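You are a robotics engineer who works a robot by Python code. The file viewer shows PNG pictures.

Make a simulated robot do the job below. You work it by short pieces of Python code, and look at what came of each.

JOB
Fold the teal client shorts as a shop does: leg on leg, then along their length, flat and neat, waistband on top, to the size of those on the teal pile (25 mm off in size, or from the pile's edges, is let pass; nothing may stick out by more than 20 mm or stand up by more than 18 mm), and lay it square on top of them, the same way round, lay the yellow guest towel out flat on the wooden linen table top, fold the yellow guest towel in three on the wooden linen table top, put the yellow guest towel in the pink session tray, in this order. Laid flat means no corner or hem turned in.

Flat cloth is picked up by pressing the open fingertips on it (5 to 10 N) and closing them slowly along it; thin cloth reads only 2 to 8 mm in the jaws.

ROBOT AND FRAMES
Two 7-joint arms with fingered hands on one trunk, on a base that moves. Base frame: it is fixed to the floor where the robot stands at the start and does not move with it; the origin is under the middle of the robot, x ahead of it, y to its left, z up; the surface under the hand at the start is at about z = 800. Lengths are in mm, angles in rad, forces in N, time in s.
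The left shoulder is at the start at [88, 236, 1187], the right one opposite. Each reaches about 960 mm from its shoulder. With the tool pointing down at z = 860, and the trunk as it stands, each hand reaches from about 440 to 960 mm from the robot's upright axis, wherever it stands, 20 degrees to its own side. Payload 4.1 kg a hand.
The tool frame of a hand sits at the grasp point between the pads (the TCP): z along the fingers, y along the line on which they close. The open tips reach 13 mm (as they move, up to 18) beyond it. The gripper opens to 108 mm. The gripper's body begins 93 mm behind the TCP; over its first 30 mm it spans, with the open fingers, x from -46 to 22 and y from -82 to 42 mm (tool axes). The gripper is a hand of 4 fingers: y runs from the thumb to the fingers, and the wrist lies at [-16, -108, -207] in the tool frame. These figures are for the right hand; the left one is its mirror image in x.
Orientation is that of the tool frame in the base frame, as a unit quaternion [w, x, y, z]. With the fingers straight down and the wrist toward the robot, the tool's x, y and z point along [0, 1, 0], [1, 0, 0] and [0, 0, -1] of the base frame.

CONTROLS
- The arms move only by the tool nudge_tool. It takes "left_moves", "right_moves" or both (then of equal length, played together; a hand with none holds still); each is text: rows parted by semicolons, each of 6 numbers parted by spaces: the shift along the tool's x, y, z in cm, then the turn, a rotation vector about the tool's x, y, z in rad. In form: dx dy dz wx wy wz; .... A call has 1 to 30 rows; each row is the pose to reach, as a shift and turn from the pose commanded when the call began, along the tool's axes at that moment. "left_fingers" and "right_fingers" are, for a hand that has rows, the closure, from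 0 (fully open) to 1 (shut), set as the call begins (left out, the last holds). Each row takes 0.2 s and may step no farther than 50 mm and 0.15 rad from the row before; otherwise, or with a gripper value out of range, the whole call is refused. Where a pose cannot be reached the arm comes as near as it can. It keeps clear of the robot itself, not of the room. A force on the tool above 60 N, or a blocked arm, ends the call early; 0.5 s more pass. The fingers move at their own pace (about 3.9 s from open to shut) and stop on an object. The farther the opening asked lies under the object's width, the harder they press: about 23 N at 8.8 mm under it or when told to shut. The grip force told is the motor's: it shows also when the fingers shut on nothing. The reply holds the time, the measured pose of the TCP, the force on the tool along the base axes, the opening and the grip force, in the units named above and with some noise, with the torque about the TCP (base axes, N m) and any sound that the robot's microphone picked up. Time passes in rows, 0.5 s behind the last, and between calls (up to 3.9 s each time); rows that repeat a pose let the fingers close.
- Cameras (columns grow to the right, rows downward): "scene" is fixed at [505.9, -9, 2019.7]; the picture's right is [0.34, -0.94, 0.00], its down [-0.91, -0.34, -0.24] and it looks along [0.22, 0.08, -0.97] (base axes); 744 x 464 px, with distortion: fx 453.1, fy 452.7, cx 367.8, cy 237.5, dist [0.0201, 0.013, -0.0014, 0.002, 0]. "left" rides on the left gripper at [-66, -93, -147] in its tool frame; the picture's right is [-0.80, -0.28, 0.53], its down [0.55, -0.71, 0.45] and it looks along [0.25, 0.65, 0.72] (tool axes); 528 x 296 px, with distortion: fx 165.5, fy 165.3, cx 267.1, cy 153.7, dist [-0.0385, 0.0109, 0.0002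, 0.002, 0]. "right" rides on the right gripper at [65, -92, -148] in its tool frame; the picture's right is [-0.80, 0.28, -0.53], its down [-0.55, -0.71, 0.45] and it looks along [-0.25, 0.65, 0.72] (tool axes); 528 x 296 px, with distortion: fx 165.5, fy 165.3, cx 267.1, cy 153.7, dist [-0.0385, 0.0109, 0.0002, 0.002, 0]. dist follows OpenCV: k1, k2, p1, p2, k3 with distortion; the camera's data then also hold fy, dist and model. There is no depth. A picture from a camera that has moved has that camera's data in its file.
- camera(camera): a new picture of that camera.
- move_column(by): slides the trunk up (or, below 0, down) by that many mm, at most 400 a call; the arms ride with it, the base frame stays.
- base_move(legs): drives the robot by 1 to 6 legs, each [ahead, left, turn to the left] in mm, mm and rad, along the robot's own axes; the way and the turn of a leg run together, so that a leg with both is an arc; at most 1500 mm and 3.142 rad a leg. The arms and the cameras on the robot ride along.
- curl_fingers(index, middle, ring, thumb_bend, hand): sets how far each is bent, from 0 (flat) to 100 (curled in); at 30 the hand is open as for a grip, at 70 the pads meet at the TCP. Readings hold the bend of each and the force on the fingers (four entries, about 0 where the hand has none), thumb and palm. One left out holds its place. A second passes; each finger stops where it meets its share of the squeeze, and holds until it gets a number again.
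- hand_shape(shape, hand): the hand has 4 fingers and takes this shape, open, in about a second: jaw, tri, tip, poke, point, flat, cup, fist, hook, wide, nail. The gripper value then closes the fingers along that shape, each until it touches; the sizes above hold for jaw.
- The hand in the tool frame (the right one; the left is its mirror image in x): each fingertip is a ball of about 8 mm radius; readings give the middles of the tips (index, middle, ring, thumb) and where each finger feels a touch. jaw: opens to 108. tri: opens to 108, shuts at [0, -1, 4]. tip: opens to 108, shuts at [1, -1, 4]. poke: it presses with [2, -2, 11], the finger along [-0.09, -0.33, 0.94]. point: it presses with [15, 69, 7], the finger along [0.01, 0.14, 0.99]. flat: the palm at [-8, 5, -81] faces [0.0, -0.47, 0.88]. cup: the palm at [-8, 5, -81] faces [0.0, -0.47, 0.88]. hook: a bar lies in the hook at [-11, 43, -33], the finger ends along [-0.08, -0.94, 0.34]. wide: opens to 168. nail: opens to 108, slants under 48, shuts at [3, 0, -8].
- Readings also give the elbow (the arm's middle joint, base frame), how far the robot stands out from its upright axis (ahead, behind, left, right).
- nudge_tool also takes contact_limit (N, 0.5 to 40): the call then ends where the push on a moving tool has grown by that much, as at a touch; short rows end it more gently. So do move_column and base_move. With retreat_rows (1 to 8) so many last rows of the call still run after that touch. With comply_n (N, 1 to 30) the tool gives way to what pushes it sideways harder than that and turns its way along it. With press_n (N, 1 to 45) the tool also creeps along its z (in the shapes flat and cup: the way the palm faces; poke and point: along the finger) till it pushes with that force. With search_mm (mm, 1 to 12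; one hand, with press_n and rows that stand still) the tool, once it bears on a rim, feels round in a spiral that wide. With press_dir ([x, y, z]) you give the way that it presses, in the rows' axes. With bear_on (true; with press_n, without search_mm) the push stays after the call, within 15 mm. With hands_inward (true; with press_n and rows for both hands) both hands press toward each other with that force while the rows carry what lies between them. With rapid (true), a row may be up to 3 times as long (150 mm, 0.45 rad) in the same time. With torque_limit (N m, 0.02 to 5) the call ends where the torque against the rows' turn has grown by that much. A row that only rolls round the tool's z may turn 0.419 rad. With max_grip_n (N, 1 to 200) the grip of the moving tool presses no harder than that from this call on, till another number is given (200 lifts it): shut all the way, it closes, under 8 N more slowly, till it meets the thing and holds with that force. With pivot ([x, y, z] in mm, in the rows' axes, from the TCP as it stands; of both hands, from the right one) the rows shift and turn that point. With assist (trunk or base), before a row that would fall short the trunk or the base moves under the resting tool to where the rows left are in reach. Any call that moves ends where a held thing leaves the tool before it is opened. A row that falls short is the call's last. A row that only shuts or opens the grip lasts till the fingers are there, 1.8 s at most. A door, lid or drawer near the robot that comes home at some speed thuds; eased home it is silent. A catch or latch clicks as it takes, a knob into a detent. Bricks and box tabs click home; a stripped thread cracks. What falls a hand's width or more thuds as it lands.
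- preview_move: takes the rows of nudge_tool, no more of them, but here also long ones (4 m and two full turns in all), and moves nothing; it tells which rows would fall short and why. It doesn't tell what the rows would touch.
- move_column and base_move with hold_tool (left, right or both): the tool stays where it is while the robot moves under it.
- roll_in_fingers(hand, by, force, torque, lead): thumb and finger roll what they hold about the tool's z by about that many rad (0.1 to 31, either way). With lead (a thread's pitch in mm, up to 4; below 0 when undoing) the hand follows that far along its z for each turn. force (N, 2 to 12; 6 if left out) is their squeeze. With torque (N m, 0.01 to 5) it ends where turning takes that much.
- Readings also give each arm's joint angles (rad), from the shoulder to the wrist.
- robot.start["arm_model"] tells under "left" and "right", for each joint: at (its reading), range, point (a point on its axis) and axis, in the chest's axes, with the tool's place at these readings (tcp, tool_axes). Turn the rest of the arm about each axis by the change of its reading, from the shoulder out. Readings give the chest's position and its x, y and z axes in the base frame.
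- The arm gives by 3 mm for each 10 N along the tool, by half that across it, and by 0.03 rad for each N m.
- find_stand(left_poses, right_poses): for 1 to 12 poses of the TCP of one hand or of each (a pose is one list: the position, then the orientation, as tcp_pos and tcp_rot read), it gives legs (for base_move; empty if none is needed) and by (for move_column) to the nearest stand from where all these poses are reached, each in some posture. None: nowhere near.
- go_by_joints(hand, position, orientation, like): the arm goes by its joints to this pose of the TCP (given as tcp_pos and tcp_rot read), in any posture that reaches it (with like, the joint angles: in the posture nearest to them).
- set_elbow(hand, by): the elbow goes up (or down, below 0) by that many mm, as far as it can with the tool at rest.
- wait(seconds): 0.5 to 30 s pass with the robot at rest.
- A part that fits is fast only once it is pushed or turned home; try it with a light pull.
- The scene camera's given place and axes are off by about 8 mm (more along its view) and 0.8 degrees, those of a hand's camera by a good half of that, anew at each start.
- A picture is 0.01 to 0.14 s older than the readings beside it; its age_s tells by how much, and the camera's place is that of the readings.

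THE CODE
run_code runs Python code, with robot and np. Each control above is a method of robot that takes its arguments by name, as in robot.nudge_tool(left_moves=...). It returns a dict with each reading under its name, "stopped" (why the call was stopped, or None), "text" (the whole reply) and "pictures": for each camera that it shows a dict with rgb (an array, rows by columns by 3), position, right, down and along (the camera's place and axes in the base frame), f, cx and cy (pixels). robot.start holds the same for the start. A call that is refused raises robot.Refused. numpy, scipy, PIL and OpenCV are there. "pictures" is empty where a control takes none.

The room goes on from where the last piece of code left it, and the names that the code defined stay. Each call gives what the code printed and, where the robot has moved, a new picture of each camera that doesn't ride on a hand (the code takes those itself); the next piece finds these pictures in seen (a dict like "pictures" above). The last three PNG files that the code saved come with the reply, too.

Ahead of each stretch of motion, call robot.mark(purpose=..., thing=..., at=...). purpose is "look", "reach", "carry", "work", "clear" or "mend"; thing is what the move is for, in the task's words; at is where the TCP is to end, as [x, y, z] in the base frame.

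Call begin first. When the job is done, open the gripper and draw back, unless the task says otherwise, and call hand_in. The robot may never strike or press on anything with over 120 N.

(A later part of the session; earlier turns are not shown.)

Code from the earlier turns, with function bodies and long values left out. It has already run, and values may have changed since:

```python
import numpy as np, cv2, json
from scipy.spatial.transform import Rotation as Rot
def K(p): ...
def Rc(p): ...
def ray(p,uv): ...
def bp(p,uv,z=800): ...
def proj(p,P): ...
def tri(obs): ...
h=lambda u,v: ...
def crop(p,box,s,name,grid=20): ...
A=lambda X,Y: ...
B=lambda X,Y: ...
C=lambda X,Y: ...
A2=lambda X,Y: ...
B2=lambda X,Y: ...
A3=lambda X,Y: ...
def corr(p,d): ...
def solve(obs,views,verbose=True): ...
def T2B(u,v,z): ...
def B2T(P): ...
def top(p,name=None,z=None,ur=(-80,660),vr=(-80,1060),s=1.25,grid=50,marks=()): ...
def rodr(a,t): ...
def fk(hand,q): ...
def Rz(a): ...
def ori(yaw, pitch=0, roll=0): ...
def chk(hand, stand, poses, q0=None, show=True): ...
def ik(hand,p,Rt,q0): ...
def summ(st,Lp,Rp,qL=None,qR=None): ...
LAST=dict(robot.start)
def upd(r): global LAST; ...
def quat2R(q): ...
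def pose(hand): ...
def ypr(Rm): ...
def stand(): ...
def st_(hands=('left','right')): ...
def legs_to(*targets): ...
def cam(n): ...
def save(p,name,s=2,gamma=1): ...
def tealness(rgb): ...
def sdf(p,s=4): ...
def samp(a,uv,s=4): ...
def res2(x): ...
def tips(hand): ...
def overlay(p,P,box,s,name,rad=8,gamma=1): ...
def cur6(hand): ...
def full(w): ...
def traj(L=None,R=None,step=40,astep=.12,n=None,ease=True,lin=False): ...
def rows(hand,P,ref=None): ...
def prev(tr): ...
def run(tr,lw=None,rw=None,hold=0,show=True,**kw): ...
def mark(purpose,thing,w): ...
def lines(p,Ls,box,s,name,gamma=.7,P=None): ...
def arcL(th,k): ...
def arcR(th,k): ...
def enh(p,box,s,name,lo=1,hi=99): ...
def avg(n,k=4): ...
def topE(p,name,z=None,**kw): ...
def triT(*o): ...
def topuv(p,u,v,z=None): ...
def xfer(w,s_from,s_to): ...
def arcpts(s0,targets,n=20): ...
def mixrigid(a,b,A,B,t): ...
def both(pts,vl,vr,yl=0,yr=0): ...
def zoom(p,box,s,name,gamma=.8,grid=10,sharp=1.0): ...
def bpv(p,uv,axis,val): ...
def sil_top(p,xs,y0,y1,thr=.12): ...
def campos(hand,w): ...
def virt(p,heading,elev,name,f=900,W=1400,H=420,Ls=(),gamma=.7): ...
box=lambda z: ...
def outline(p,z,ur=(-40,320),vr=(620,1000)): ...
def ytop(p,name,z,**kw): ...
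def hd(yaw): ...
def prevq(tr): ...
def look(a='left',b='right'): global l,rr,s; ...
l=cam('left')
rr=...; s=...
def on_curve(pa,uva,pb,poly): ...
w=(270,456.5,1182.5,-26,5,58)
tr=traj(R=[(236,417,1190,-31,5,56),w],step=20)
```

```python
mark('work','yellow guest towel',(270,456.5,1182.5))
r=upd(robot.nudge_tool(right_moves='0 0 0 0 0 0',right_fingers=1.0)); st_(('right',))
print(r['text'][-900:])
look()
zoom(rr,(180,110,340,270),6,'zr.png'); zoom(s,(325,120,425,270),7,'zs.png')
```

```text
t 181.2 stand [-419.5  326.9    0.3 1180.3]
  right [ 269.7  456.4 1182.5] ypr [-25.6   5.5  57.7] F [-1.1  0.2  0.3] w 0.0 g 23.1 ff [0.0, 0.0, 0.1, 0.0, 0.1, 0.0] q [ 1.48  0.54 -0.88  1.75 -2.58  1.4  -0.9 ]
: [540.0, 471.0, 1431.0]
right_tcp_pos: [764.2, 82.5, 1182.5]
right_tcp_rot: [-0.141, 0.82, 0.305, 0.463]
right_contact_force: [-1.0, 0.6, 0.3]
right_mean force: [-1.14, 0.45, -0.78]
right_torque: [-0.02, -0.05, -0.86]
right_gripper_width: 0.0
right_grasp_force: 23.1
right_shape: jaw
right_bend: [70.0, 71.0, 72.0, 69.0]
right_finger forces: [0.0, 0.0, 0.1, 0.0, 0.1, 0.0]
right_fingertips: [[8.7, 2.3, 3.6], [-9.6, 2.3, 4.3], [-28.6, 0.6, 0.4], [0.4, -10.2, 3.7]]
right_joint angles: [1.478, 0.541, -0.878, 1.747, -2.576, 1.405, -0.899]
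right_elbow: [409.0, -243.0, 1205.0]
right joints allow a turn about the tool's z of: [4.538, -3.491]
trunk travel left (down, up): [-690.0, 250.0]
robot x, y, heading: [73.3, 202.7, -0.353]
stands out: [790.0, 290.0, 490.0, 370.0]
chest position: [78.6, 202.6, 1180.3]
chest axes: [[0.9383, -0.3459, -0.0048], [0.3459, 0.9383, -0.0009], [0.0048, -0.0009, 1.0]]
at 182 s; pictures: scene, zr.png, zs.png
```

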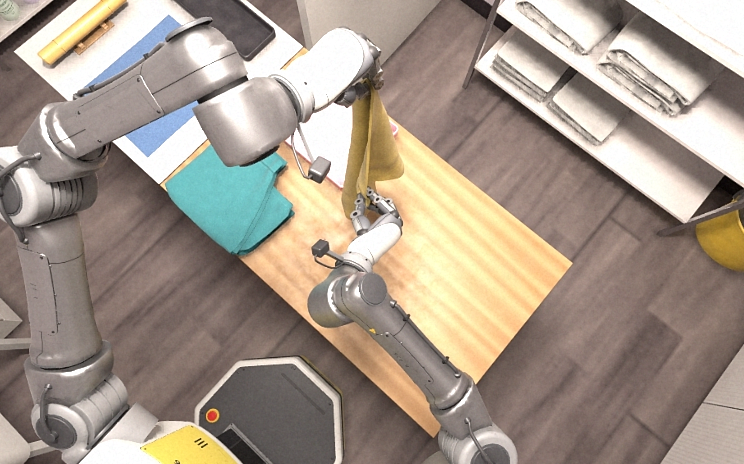

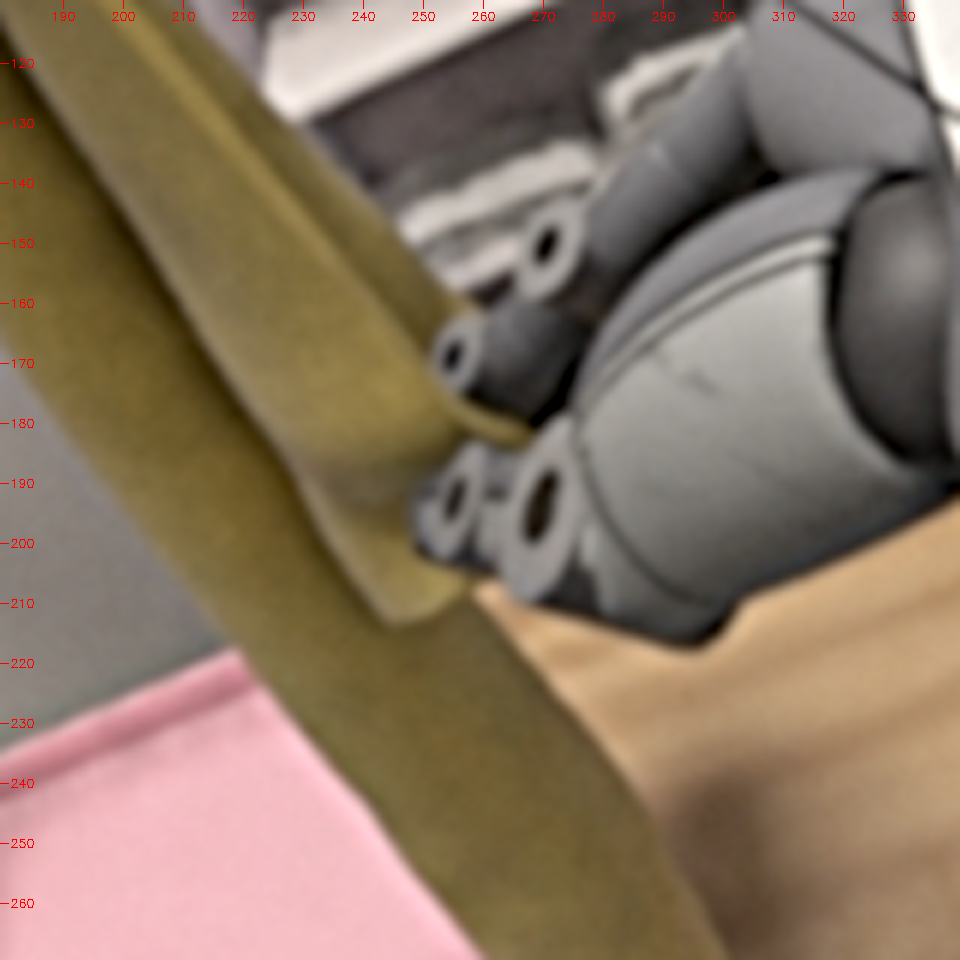

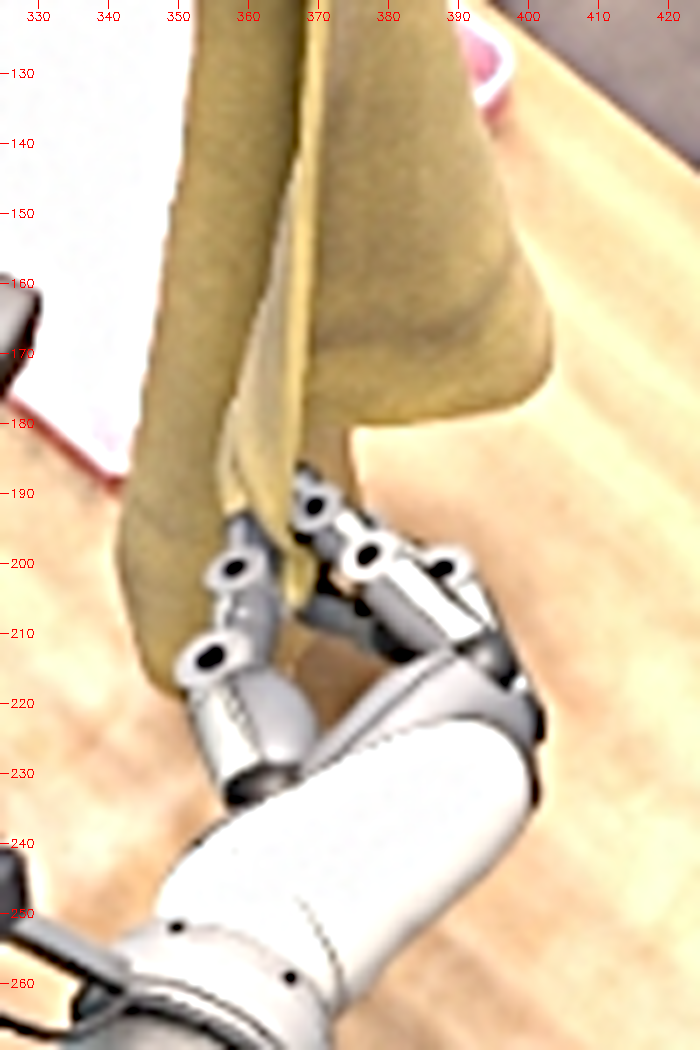

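```python
a0=cur6('left'); b0=cur6('right')
def spread(mid1,len1,ol,orr,n=5):
    m0=(a0[:3]+b0[:3])/2; d0=a0[:3]-b0[:3]; l0=np.linalg.norm(d0); d0/=l0; d1=np.array([0,1.,0])
    ax=np.cross(d0,d1); an=np.arcsin(np.linalg.norm(ax)); ax/=np.linalg.norm(ax)
    L=[];R=[]
    for f in np.arange(1,n+1)/n:
        d=Rot.from_rotvec(ax*an*f).apply(d0); m=m0+(np.array(mid1)-m0)*f; ln=l0+(len1-l0)*f-6*np.sin(np.pi*f)
        L.append(tuple(np.r_[m+d*ln/2,a0[3:]+(np.array(ol)-a0[3:])*f])); R.append(tuple(np.r_[m-d*ln/2,b0[3:]+(np.array(orr)-b0[3:])*f]))
    return L,R
for mid in [(470,300,1345),(500,300,1345),(520,300,1345)]:
  for p in (30,40):
    L,R=spread(mid,260,(0,p,-12),(0,p,0))
    tr=traj(L=L,R=R,step=30)
    print(mid,p,len(tr['left']),prevq(tr))
print(np.round(L),np.round(R))
S=stand()
for hand,v in (('left',430),('right',170)):
    chk(hand,S,[(500,v,1345,0,35,0),(400,v,1200,0,35,0),(250,v,1000,0,35,0),(120,v,860,0,35,0),(70,v,830,0,30,0),(70,v,830,0,40,0)],q0=np.array(LAST[hand+'_joint angles']))
```

```text
(470, 300, 1345) 30 17 (True, 'every row is in reach')
(470, 300, 1345) 40 17 (True, 'every row is in reach')
(500, 300, 1345) 30 17 (True, 'every row is in reach')
(500, 300, 1345) 40 17 (True, 'every row is in reach')
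(520, 300, 1345) 30 18 (True, 'every row is in reach')
(520, 300, 1345) 40 18 (True, 'every row is in reach')
[[ 378.  509. 1424.    0.   30.   -2.]
 [ 415.  499. 1411.    0.   33.   -5.]
 [ 451.  484. 1393.    0.   35.   -7.]
 [ 486.  461. 1370.    0.   38.  -10.]
 [ 520.  430. 1345.    0.   40.  -12.]] [[ 317.  387. 1204.  -21.   12.   46.]
 [ 366.  323. 1232.  -15.   19.   35.]
 [ 416.  265. 1266.  -10.   26.   23.]
 [ 468.  213. 1304.   -5.   33.   12.]
 [ 520.  170. 1345.    0.   40.    0.]]
left (500, 430, 1345, 0, 35, 0) err 0 0.00 q [ 1.98  0.63 -1.54  0.64 -1.8   0.75 -2.5 ] margin 0.50 elbow [426. 275. 201.] wrist [709. 116. 272.]
left (400, 430, 1200, 0, 35, 0) err 0 0.00 q [ 1.92  0.88 -1.61  1.46 -2.32  0.92 -1.75] margin 0.54 elbow [403. 371. 193.] wrist [609. 116. 127.]
left (250, 430, 1000, 0, 35, 0) err 0 0.00 q [ 1.76  0.85 -1.79  2.08 -2.78  1.36 -1.13] margin 0.08 elbow [424. 380. 134.] wrist [459. 117. -73.]
left (120, 430, 860, 0, 35, 0) err 0 0.00 q [ 1.88  0.17 -2.41  2.21 -2.74  1.72 -0.22] margin 0.13 elbow [452. 137.  99.] wrist [ 329.  117. -213.]
left (70, 430, 830, 0, 30, 0) err 0 0.00 q [ 1.85  0.07 -2.42  2.25 -2.67  1.74 -0.11] margin 0.14 elbow [446. 103.  71.] wrist [ 289.  118. -225.]
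left (70, 430, 830, 0, 40, 0) err 0 0.00 q [ 1.8  -0.1  -2.52  2.19 -2.6   1.92  0.04] margin 0.04 elbow [428.  56.  28.] wrist [ 270.  118. -261.]
right (500, 170, 1345, 0, 35, 0) err 0 0.00 q [ 1.93  0.75 -1.46  0.71 -1.83  0.75 -2.56] margin 0.44 elbow [ 420. -324.  193.] wrist [ 707. -177.  272.]
right (400, 170, 1200, 0, 35, 0) err 0 0.00 q [ 1.85  1.   -1.56  1.5  -2.33  0.89 -1.83] margin 0.53 elbow [ 385. -420.  178.] wrist [ 607. -176.  127.]
right (250, 170, 1000, 0, 35, 0) err 0 0.01 q [ 1.91  0.91 -2.04  2.13 -2.82  1.26 -0.96] margin 0.04 elbow [ 401. -392.  178.] wrist [ 458. -174.  -72.]
right (120, 170, 860, 0, 35, 0) err 1 0.01 q [ 1.86  0.23 -2.53  2.28 -2.82  1.75 -0.14] margin 0.04 elbow [ 458. -164.   97.] wrist [ 327. -171. -212.]
right (70, 170, 830, 0, 30, 0) err 0 0.00 q [ 1.79  0.17 -2.53  2.33 -2.8   1.8  -0.09] margin 0.04 elbow [ 460. -152.   62.] wrist [ 288. -174. -225.]
right (70, 170, 830, 0, 40, 0) err 5 0.05 q [ 1.72  0.13 -2.53  2.29 -2.8   1.97 -0.1 ] margin 0.04 elbow [ 461. -146.   30.] wrist [ 277. -168. -250.]
at 182 s; pictures: scene
```

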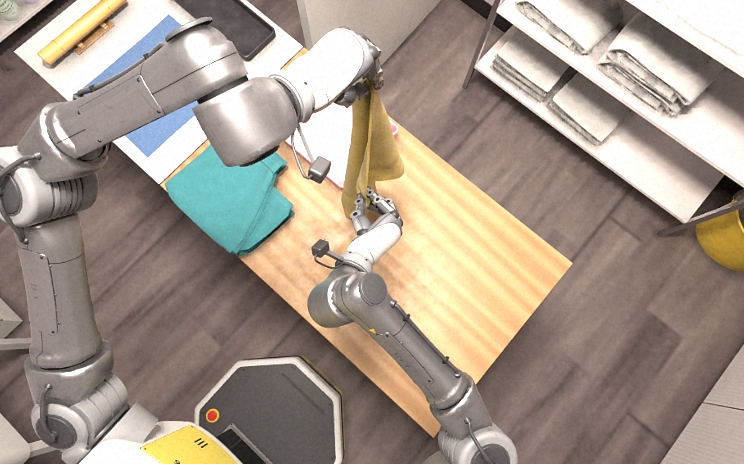

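```python
L,R=spread((520,300,1350),260,(0,33,-12),(0,33,0))
tr=traj(L=L,R=R,step=27)
ok,t=prevq(tr); print(ok,t,len(tr['left']))
if ok:
    mark('carry','yellow guest towel',R[-1])
    r=run(tr)
    look(); save(l,'l.png',gamma=.8); save(rr,'r.png',gamma=.8); save(s,'s.png')
```

```text
True every row is in reach 20
t 187.0 stand [-419.5  326.9    0.3 1182.5]
  left [ 519.8  429.7 1350.6] ypr [ -0.1  33.1 -11.8] F [ 0.9 -0.8 -1.4] w 0.0 g 22.9 ff [0.0, 0.0, 0.1, 0.0, 0.0, 0.1] q [ 1.9   0.59 -1.27  0.5  -1.81  0.76 -2.57]
  right [ 520.4  170.5 1350. ] ypr [-0.1 32.9 -0. ] F [ 0.   0.2 -1.1] w 0.0 g 23.3 ff [0.1, 0.1, 0.1, 0.0, 0.0, 0.0] q [ 1.81  0.64 -0.93  0.55 -2.14  0.89 -2.78]
at 190 s; pictures: scene, l.png, r.png, s.png
```

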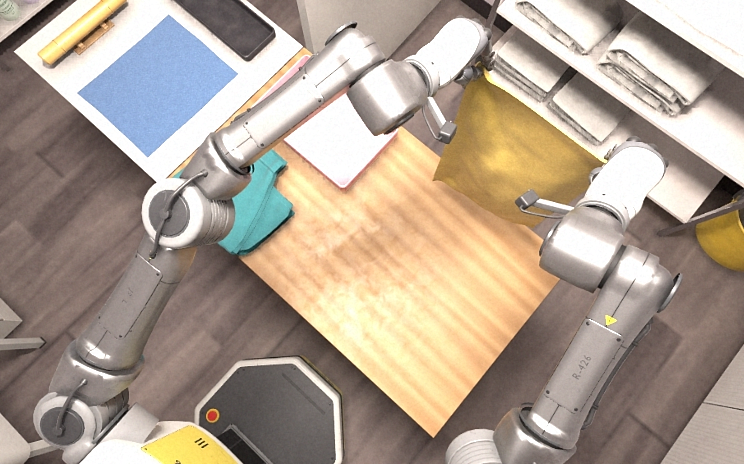

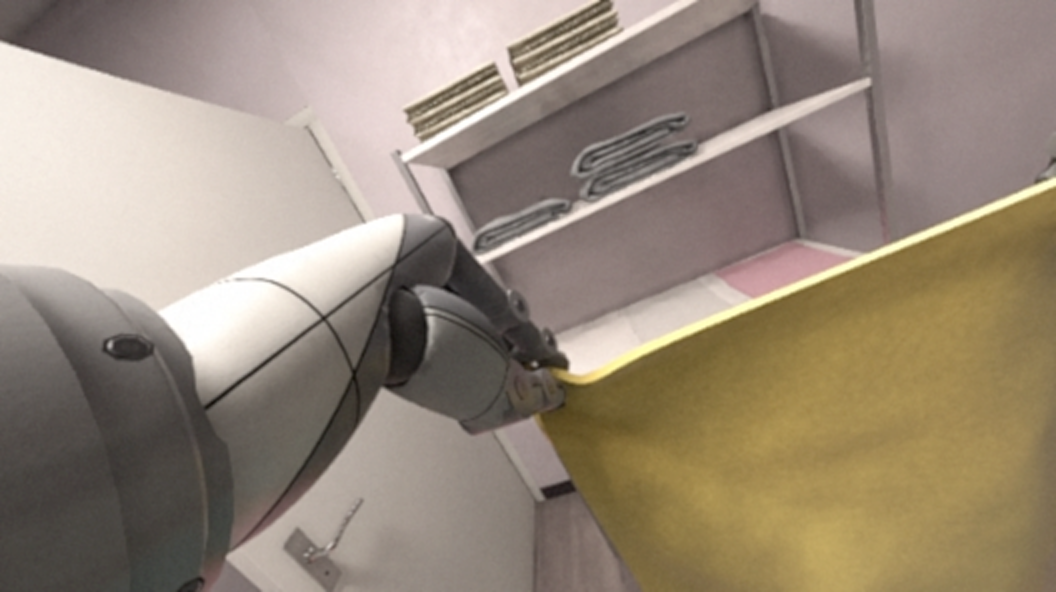

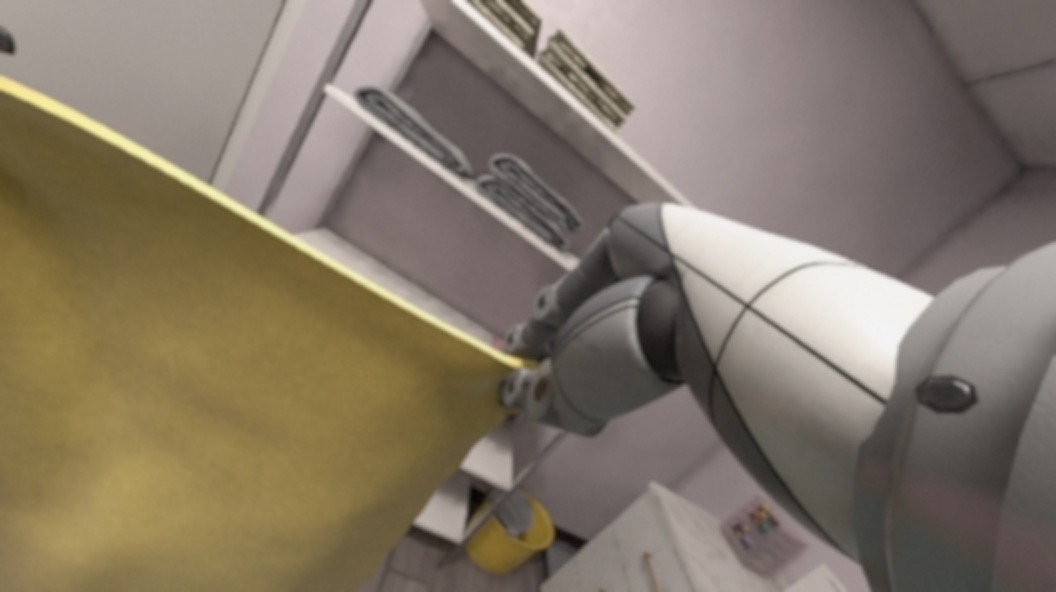

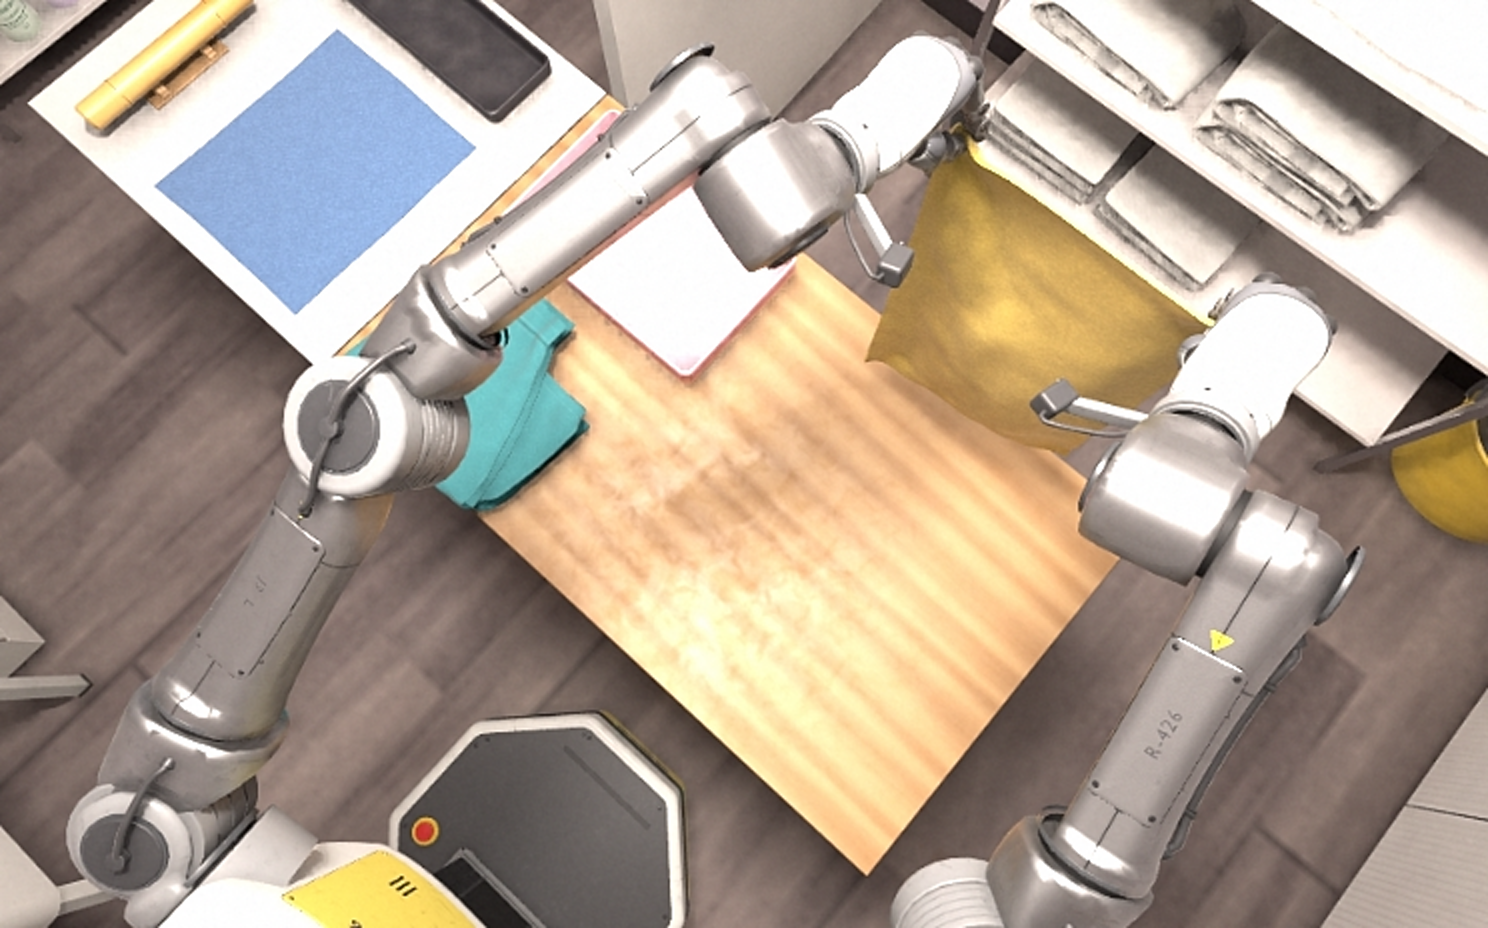

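```python
zoom(s,(420,150,560,250),8,'zs.png')
for uv in [(866,360),(940,397),(990,428),(1062,455)]:
    q=h(*uv)
    print(uv,[bpv(s,[q],2,z)[0].round(0).tolist() for z in (850,870,890,910)], bpv(s,[q],0,525)[0].round(0))
print(B2T(s['position']))
```

```text
(866, 360) [[504.0, 427.0, 850.0], [496.0, 424.0, 870.0], [489.0, 422.0, 890.0], [481.0, 419.0, 910.0]] [525. 434. 794.]
(940, 397) [[529.0, 319.0, 850.0], [521.0, 318.0, 870.0], [513.0, 318.0, 890.0], [505.0, 317.0, 910.0]] [525. 319. 860.]
(990, 428) [[539.0, 242.0, 850.0], [531.0, 243.0, 870.0], [523.0, 244.0, 890.0], [514.0, 244.0, 910.0]] [525. 243. 884.]
(1062, 455) [[572.0, 149.0, 850.0], [564.0, 151.0, 870.0], [555.0, 153.0, 890.0], [546.0, 155.0, 910.0]] [525. 161. 958.]
[  60.68386961  277.09512358 2012.5132332 ]
at 190 s; pictures: zs.png
```

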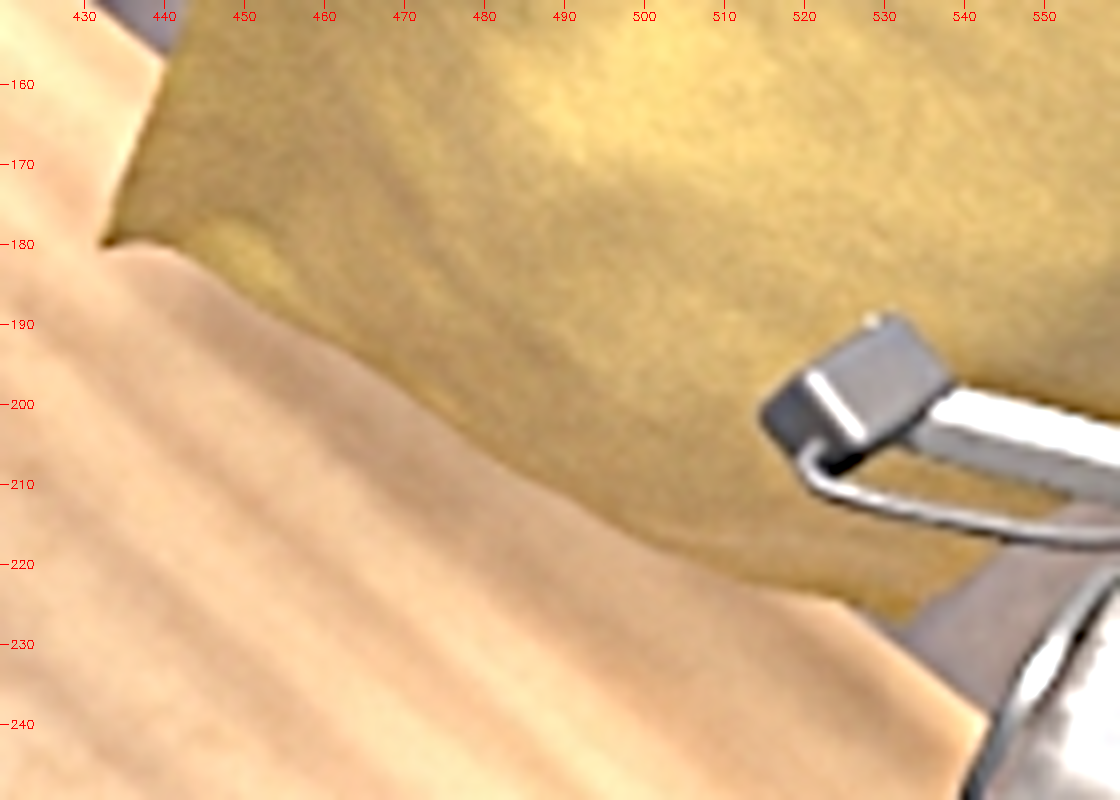

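```python
def lay(pts,vl=430,vr=170):
    return [(u,vl,z,0,p,rl) for u,z,p,rl in pts],[(u,vr,z,0,p,0) for u,z,p,rl in pts]
for u0,p0 in [(550,35),(560,42),(575,45),(590,50),(610,55)]:
    L,R=lay([(u0,1305,p0,-12),(u0-45,1265,p0-3,-12),(u0-100,1235,38,-12),(u0-160,1185,35,-12),(250,1000,33,-10),(130,870,30,-8),(85,828,30,-6)])
    tr=traj(L=L,R=R,step=35)
    print(u0,p0,len(tr['left']),prevq(tr))
```

```text
550 35 26 (True, 'every row is in reach')
560 42 27 (True, 'every row is in reach')
575 45 28 (True, 'every row is in reach')
590 50 29 (True, 'every row is in reach')
610 55 30 (False, 'left hand would fall short: row 5, 6 (row 5: joint 4 at its end (1 is at the shoulder); short by 21.0 mm and 0.087 rad; another posture of the arm reaches the last pose; with assist the robot looks for a place from which the rows are in reach)')
at 190 s; pictures: scene
```

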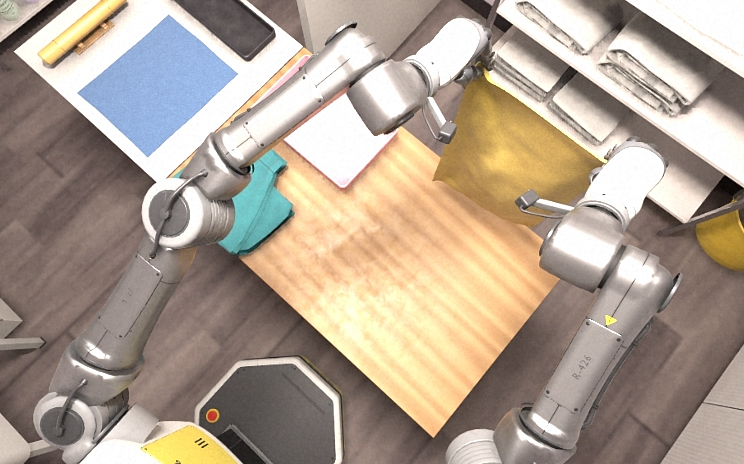

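```python
L,R=lay([(568,1305,42,-12),(528,1266,40,-12),(470,1237,38,-12),(405,1190,35,-12)])
tr=traj(L=L,R=R,step=22)
ok,t=prevq(tr); print(ok,t,len(tr['left']))
if ok:
    mark('carry','yellow guest towel',(85,170,828))
    r=run(tr)
    look(); save(l,'l.png',gamma=.8); save(rr,'r.png',gamma=.8); save(s,'s.png')
```

```text
True every row is in reach 16
t 194.6 stand [-419.5  326.9    0.3 1183.8]
  left [ 405.5  428.5 1190.5] ypr [  0.   35.1 -12.2] F [ 2.   0.6 -0.4] w 0.0 g 23.0 ff [0.0, 0.1, 0.0, 0.1, 0.0, 0.1] q [ 1.83  0.92 -1.51  1.5  -2.38  0.88 -1.58]
  right [ 405.6  169.7 1189.6] ypr [ 0.4 34.9  0. ] F [-0.6  0.1  0.4] w 0.0 g 23.0 ff [0.1, 0.0, 0.1, 0.0, 0.1, 0.0] q [ 1.51  0.97 -1.04  1.54 -2.47  1.06 -2.08]
at 196 s; pictures: scene, l.png, r.png, s.png
```

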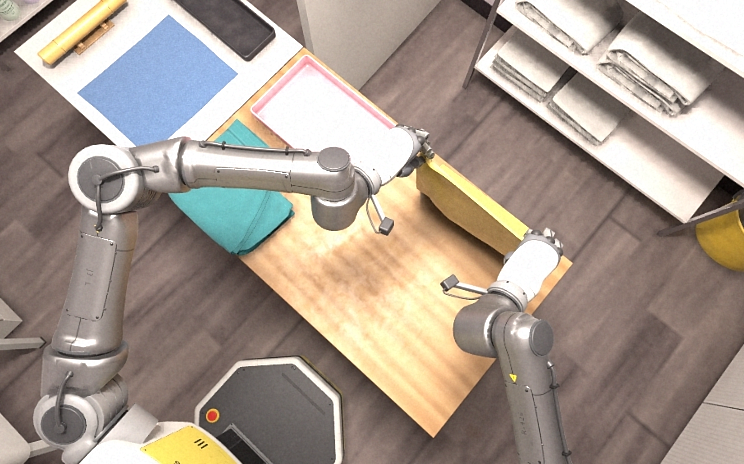

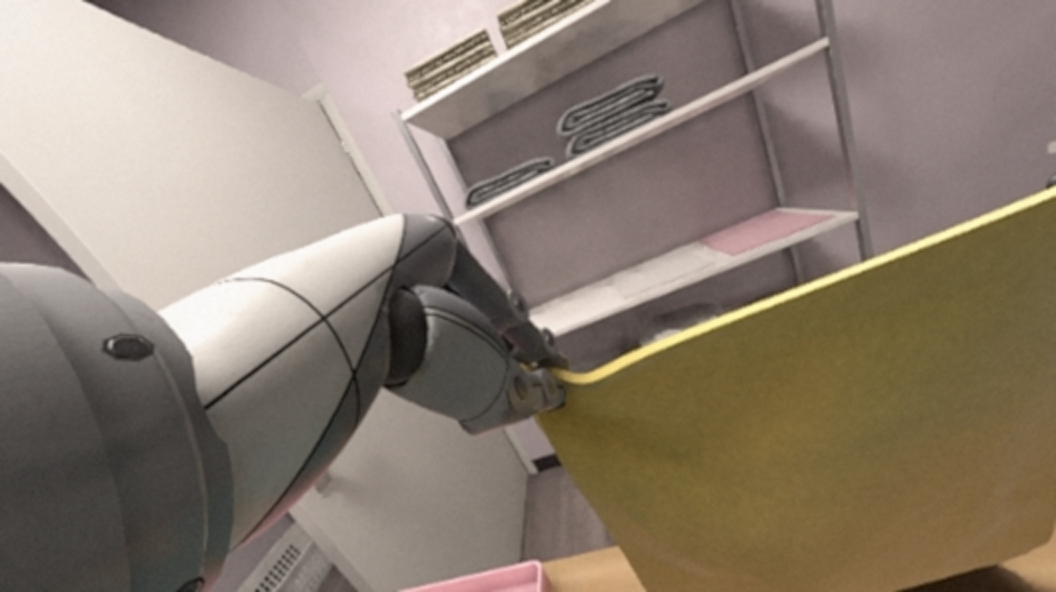

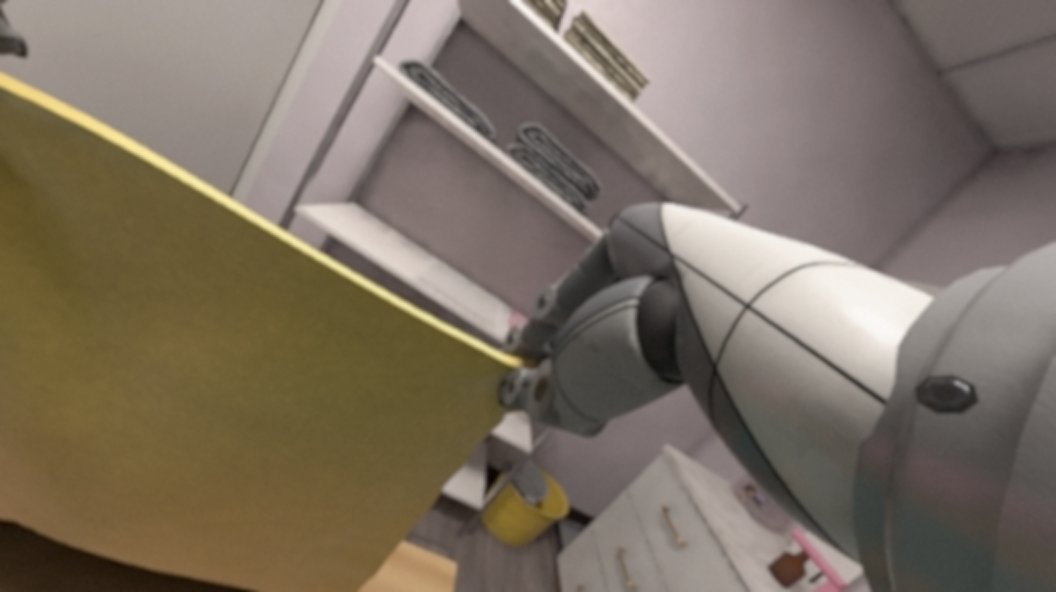

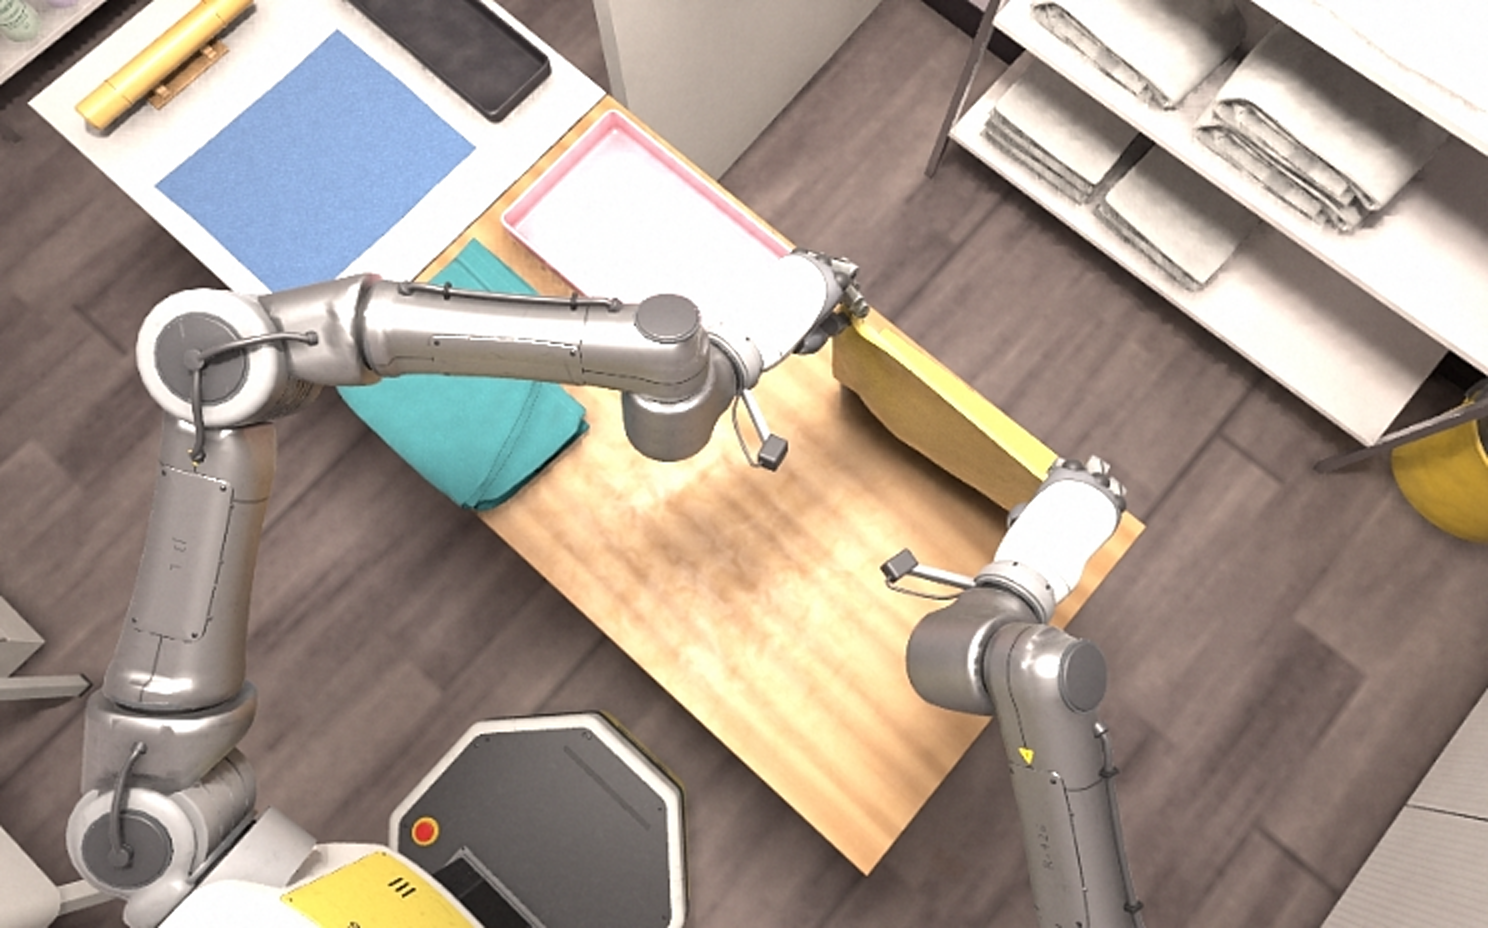

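```python
top(s,'t.png',ur=(300,660),vr=(50,600),s=2.2)
zoom(s,(400,140,550,270),7,'zs.png')
```

```text
at 196 s; pictures: t.png, zs.png
```

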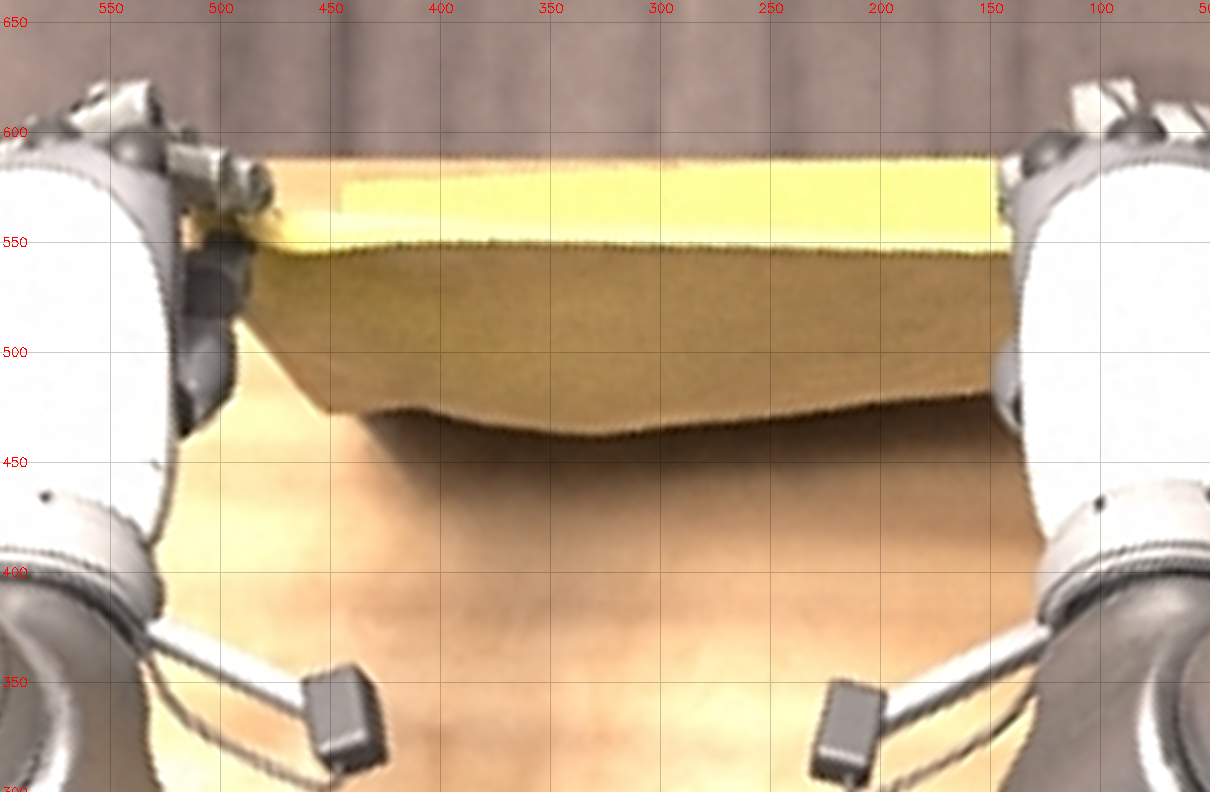

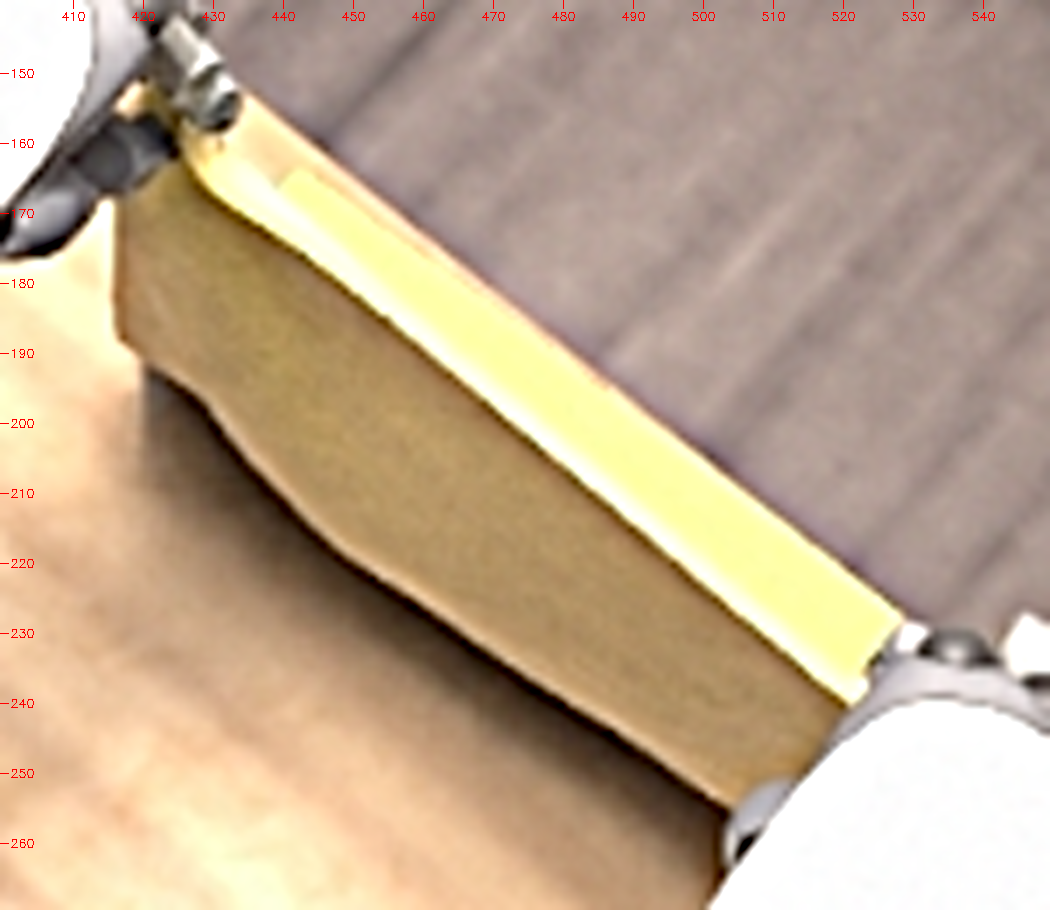

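```python
L,R=lay([(300,1072,33,-11),(200,955,31,-9),(128,866,30,-7),(82,828,30,-6)])
tr=traj(L=L,R=R,step=32)
ok,t=prevq(tr); print(ok,t,len(tr['left']))
if ok:
    r=run(tr)
    look(); save(l,'l.png',gamma=.8); save(rr,'r.png',gamma=.8); top(s,'t.png',ur=(-30,640),vr=(0,650),s=1.6)
    print(B2T(tips('left')).round(1),B2T(tips('right')).round(1))
```

```text
True every row is in reach 20
t 201.3 stand [-419.5  326.9    0.3 1181.8]
  left [ 81.4 431.1 828.4] ypr [ 0.3 29.7 -6. ] F [ 2.5 -1.   1.2] w 0.0 g 23.0 ff [0.0, 0.0, 0.1, 0.0, 0.1, 0.0] q [ 1.74  0.28 -2.32  2.29 -2.86  1.8  -0.26]
  right [ 82.9 171.3 827.1] ypr [-0.1 30.2  0.1] F [0.8 1.2 0.8] w 0.0 g 23.2 ff [0.1, 0.0, 0.1, 0.0, 0.1, 0.1] q [ 1.76  0.26 -2.48  2.32 -2.86  1.8  -0.2 ]
[[ 86.4 421.7 826.7]
 [ 87.6 441.5 824. ]
 [ 81.8 458.1 825.6]
 [ 74.2 428.8 819.5]] [[ 86.2 181.6 824.7]
 [ 87.1 161.7 824.5]
 [ 83.6 142.7 827. ]
 [ 77.3 172.4 820. ]]
at 201 s; pictures: scene, l.png, r.png, t.png
```

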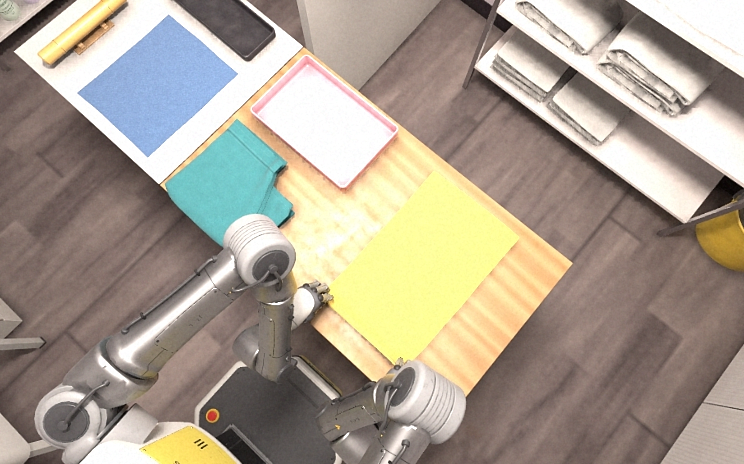

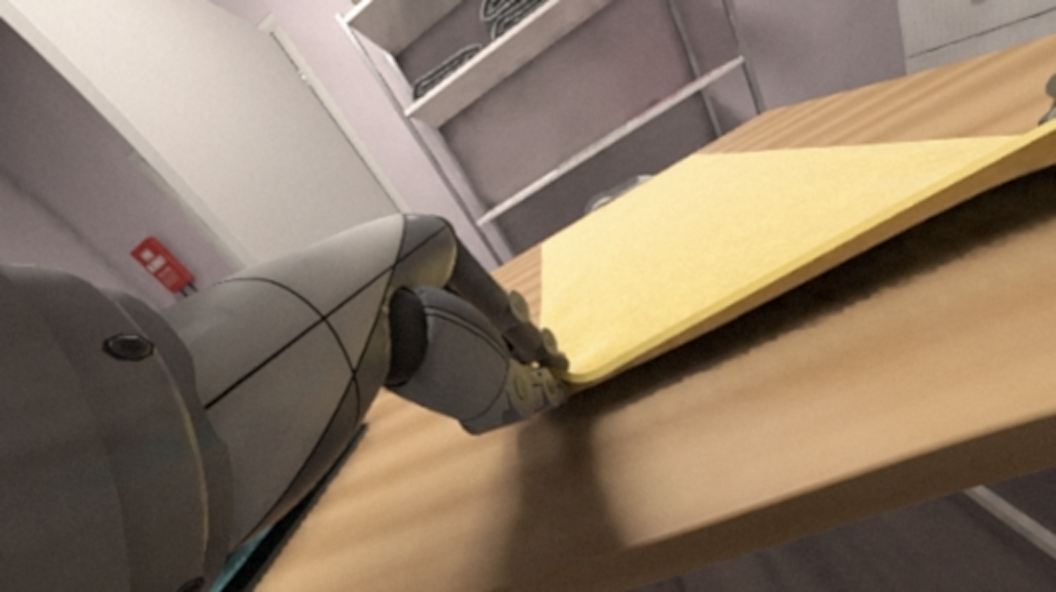

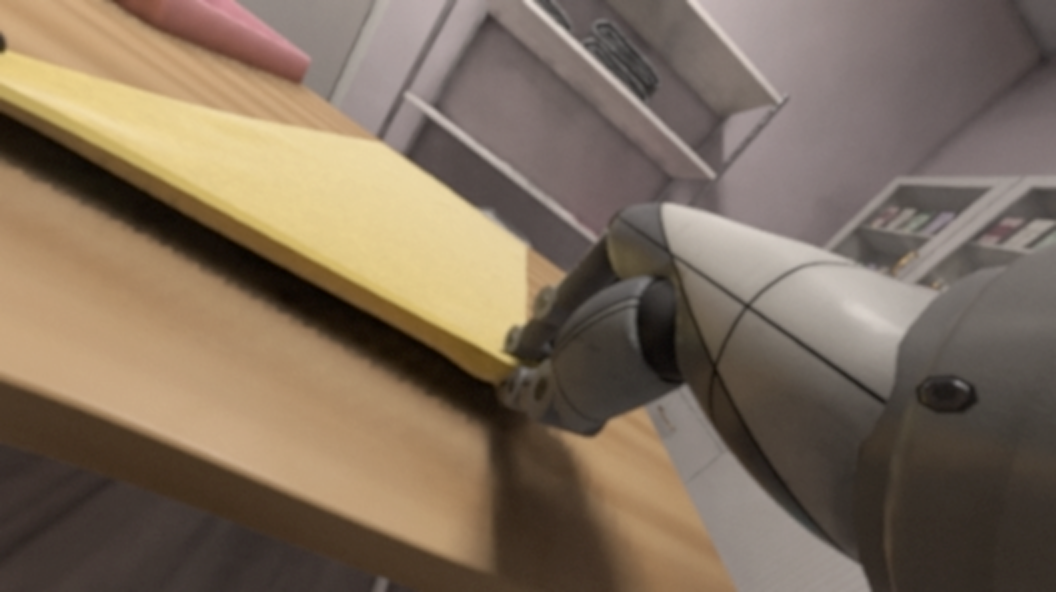

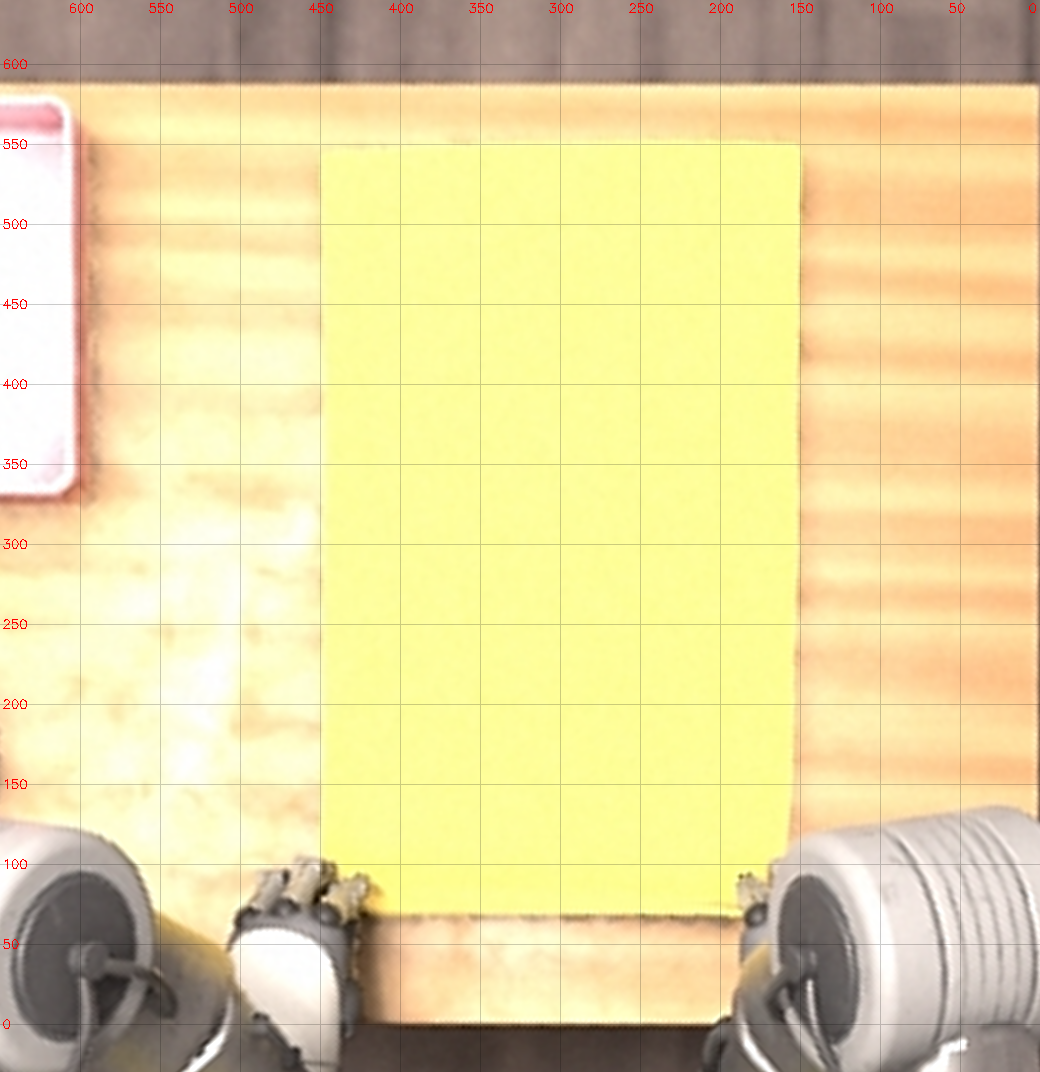

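```python
mark('clear','yellow guest towel',(70,170,870))
L=[(80,431,830,0,28,-5)];R=[(81,170,830,0,28,0)]
tr=traj(L=L,R=R,n=1,ease=False)
r=run(tr,lw=44,rw=44,hold=4)
look(); zoom(l,(220,130,380,250),6,'zl.png'); zoom(rr,(170,130,330,250),6,'zr.png')
print(B2T(tips('left')).round(1),B2T(tips('right')).round(1))
```

```text
t 202.6 stand [-419.5  326.9    0.3 1181.8]
  left [ 79.8 431.  829.9] ypr [-0.3 28.1 -5. ] F [ 0.7 -0.1 -1.3] w 45.5 g 0.0 ff [0.1, 0.1, 0.0, 0.0, 0.0, 0.0] q [ 1.76  0.29 -2.32  2.3  -2.84  1.75 -0.28]
  right [ 80.1 170.  830.3] ypr [-0.2 28.  -0.1] F [-0.6 -0.9  0.8] w 43.8 g 0.1 ff [0.0, 0.0, 0.0, 0.0, 0.0, 0.0] q [ 1.79  0.28 -2.48  2.34 -2.85  1.75 -0.2 ]
[[108.3 423.7 840.8]
 [108.4 441.4 839.7]
 [105.7 458.8 841.7]
 [ 54.9 432.7 813.5]] [[108.7 179.  840.2]
 [108.  159.7 841. ]
 [106.4 142.2 844.7]
 [ 55.6 166.5 813.1]]
at 203 s; pictures: scene, zl.png, zr.png
```

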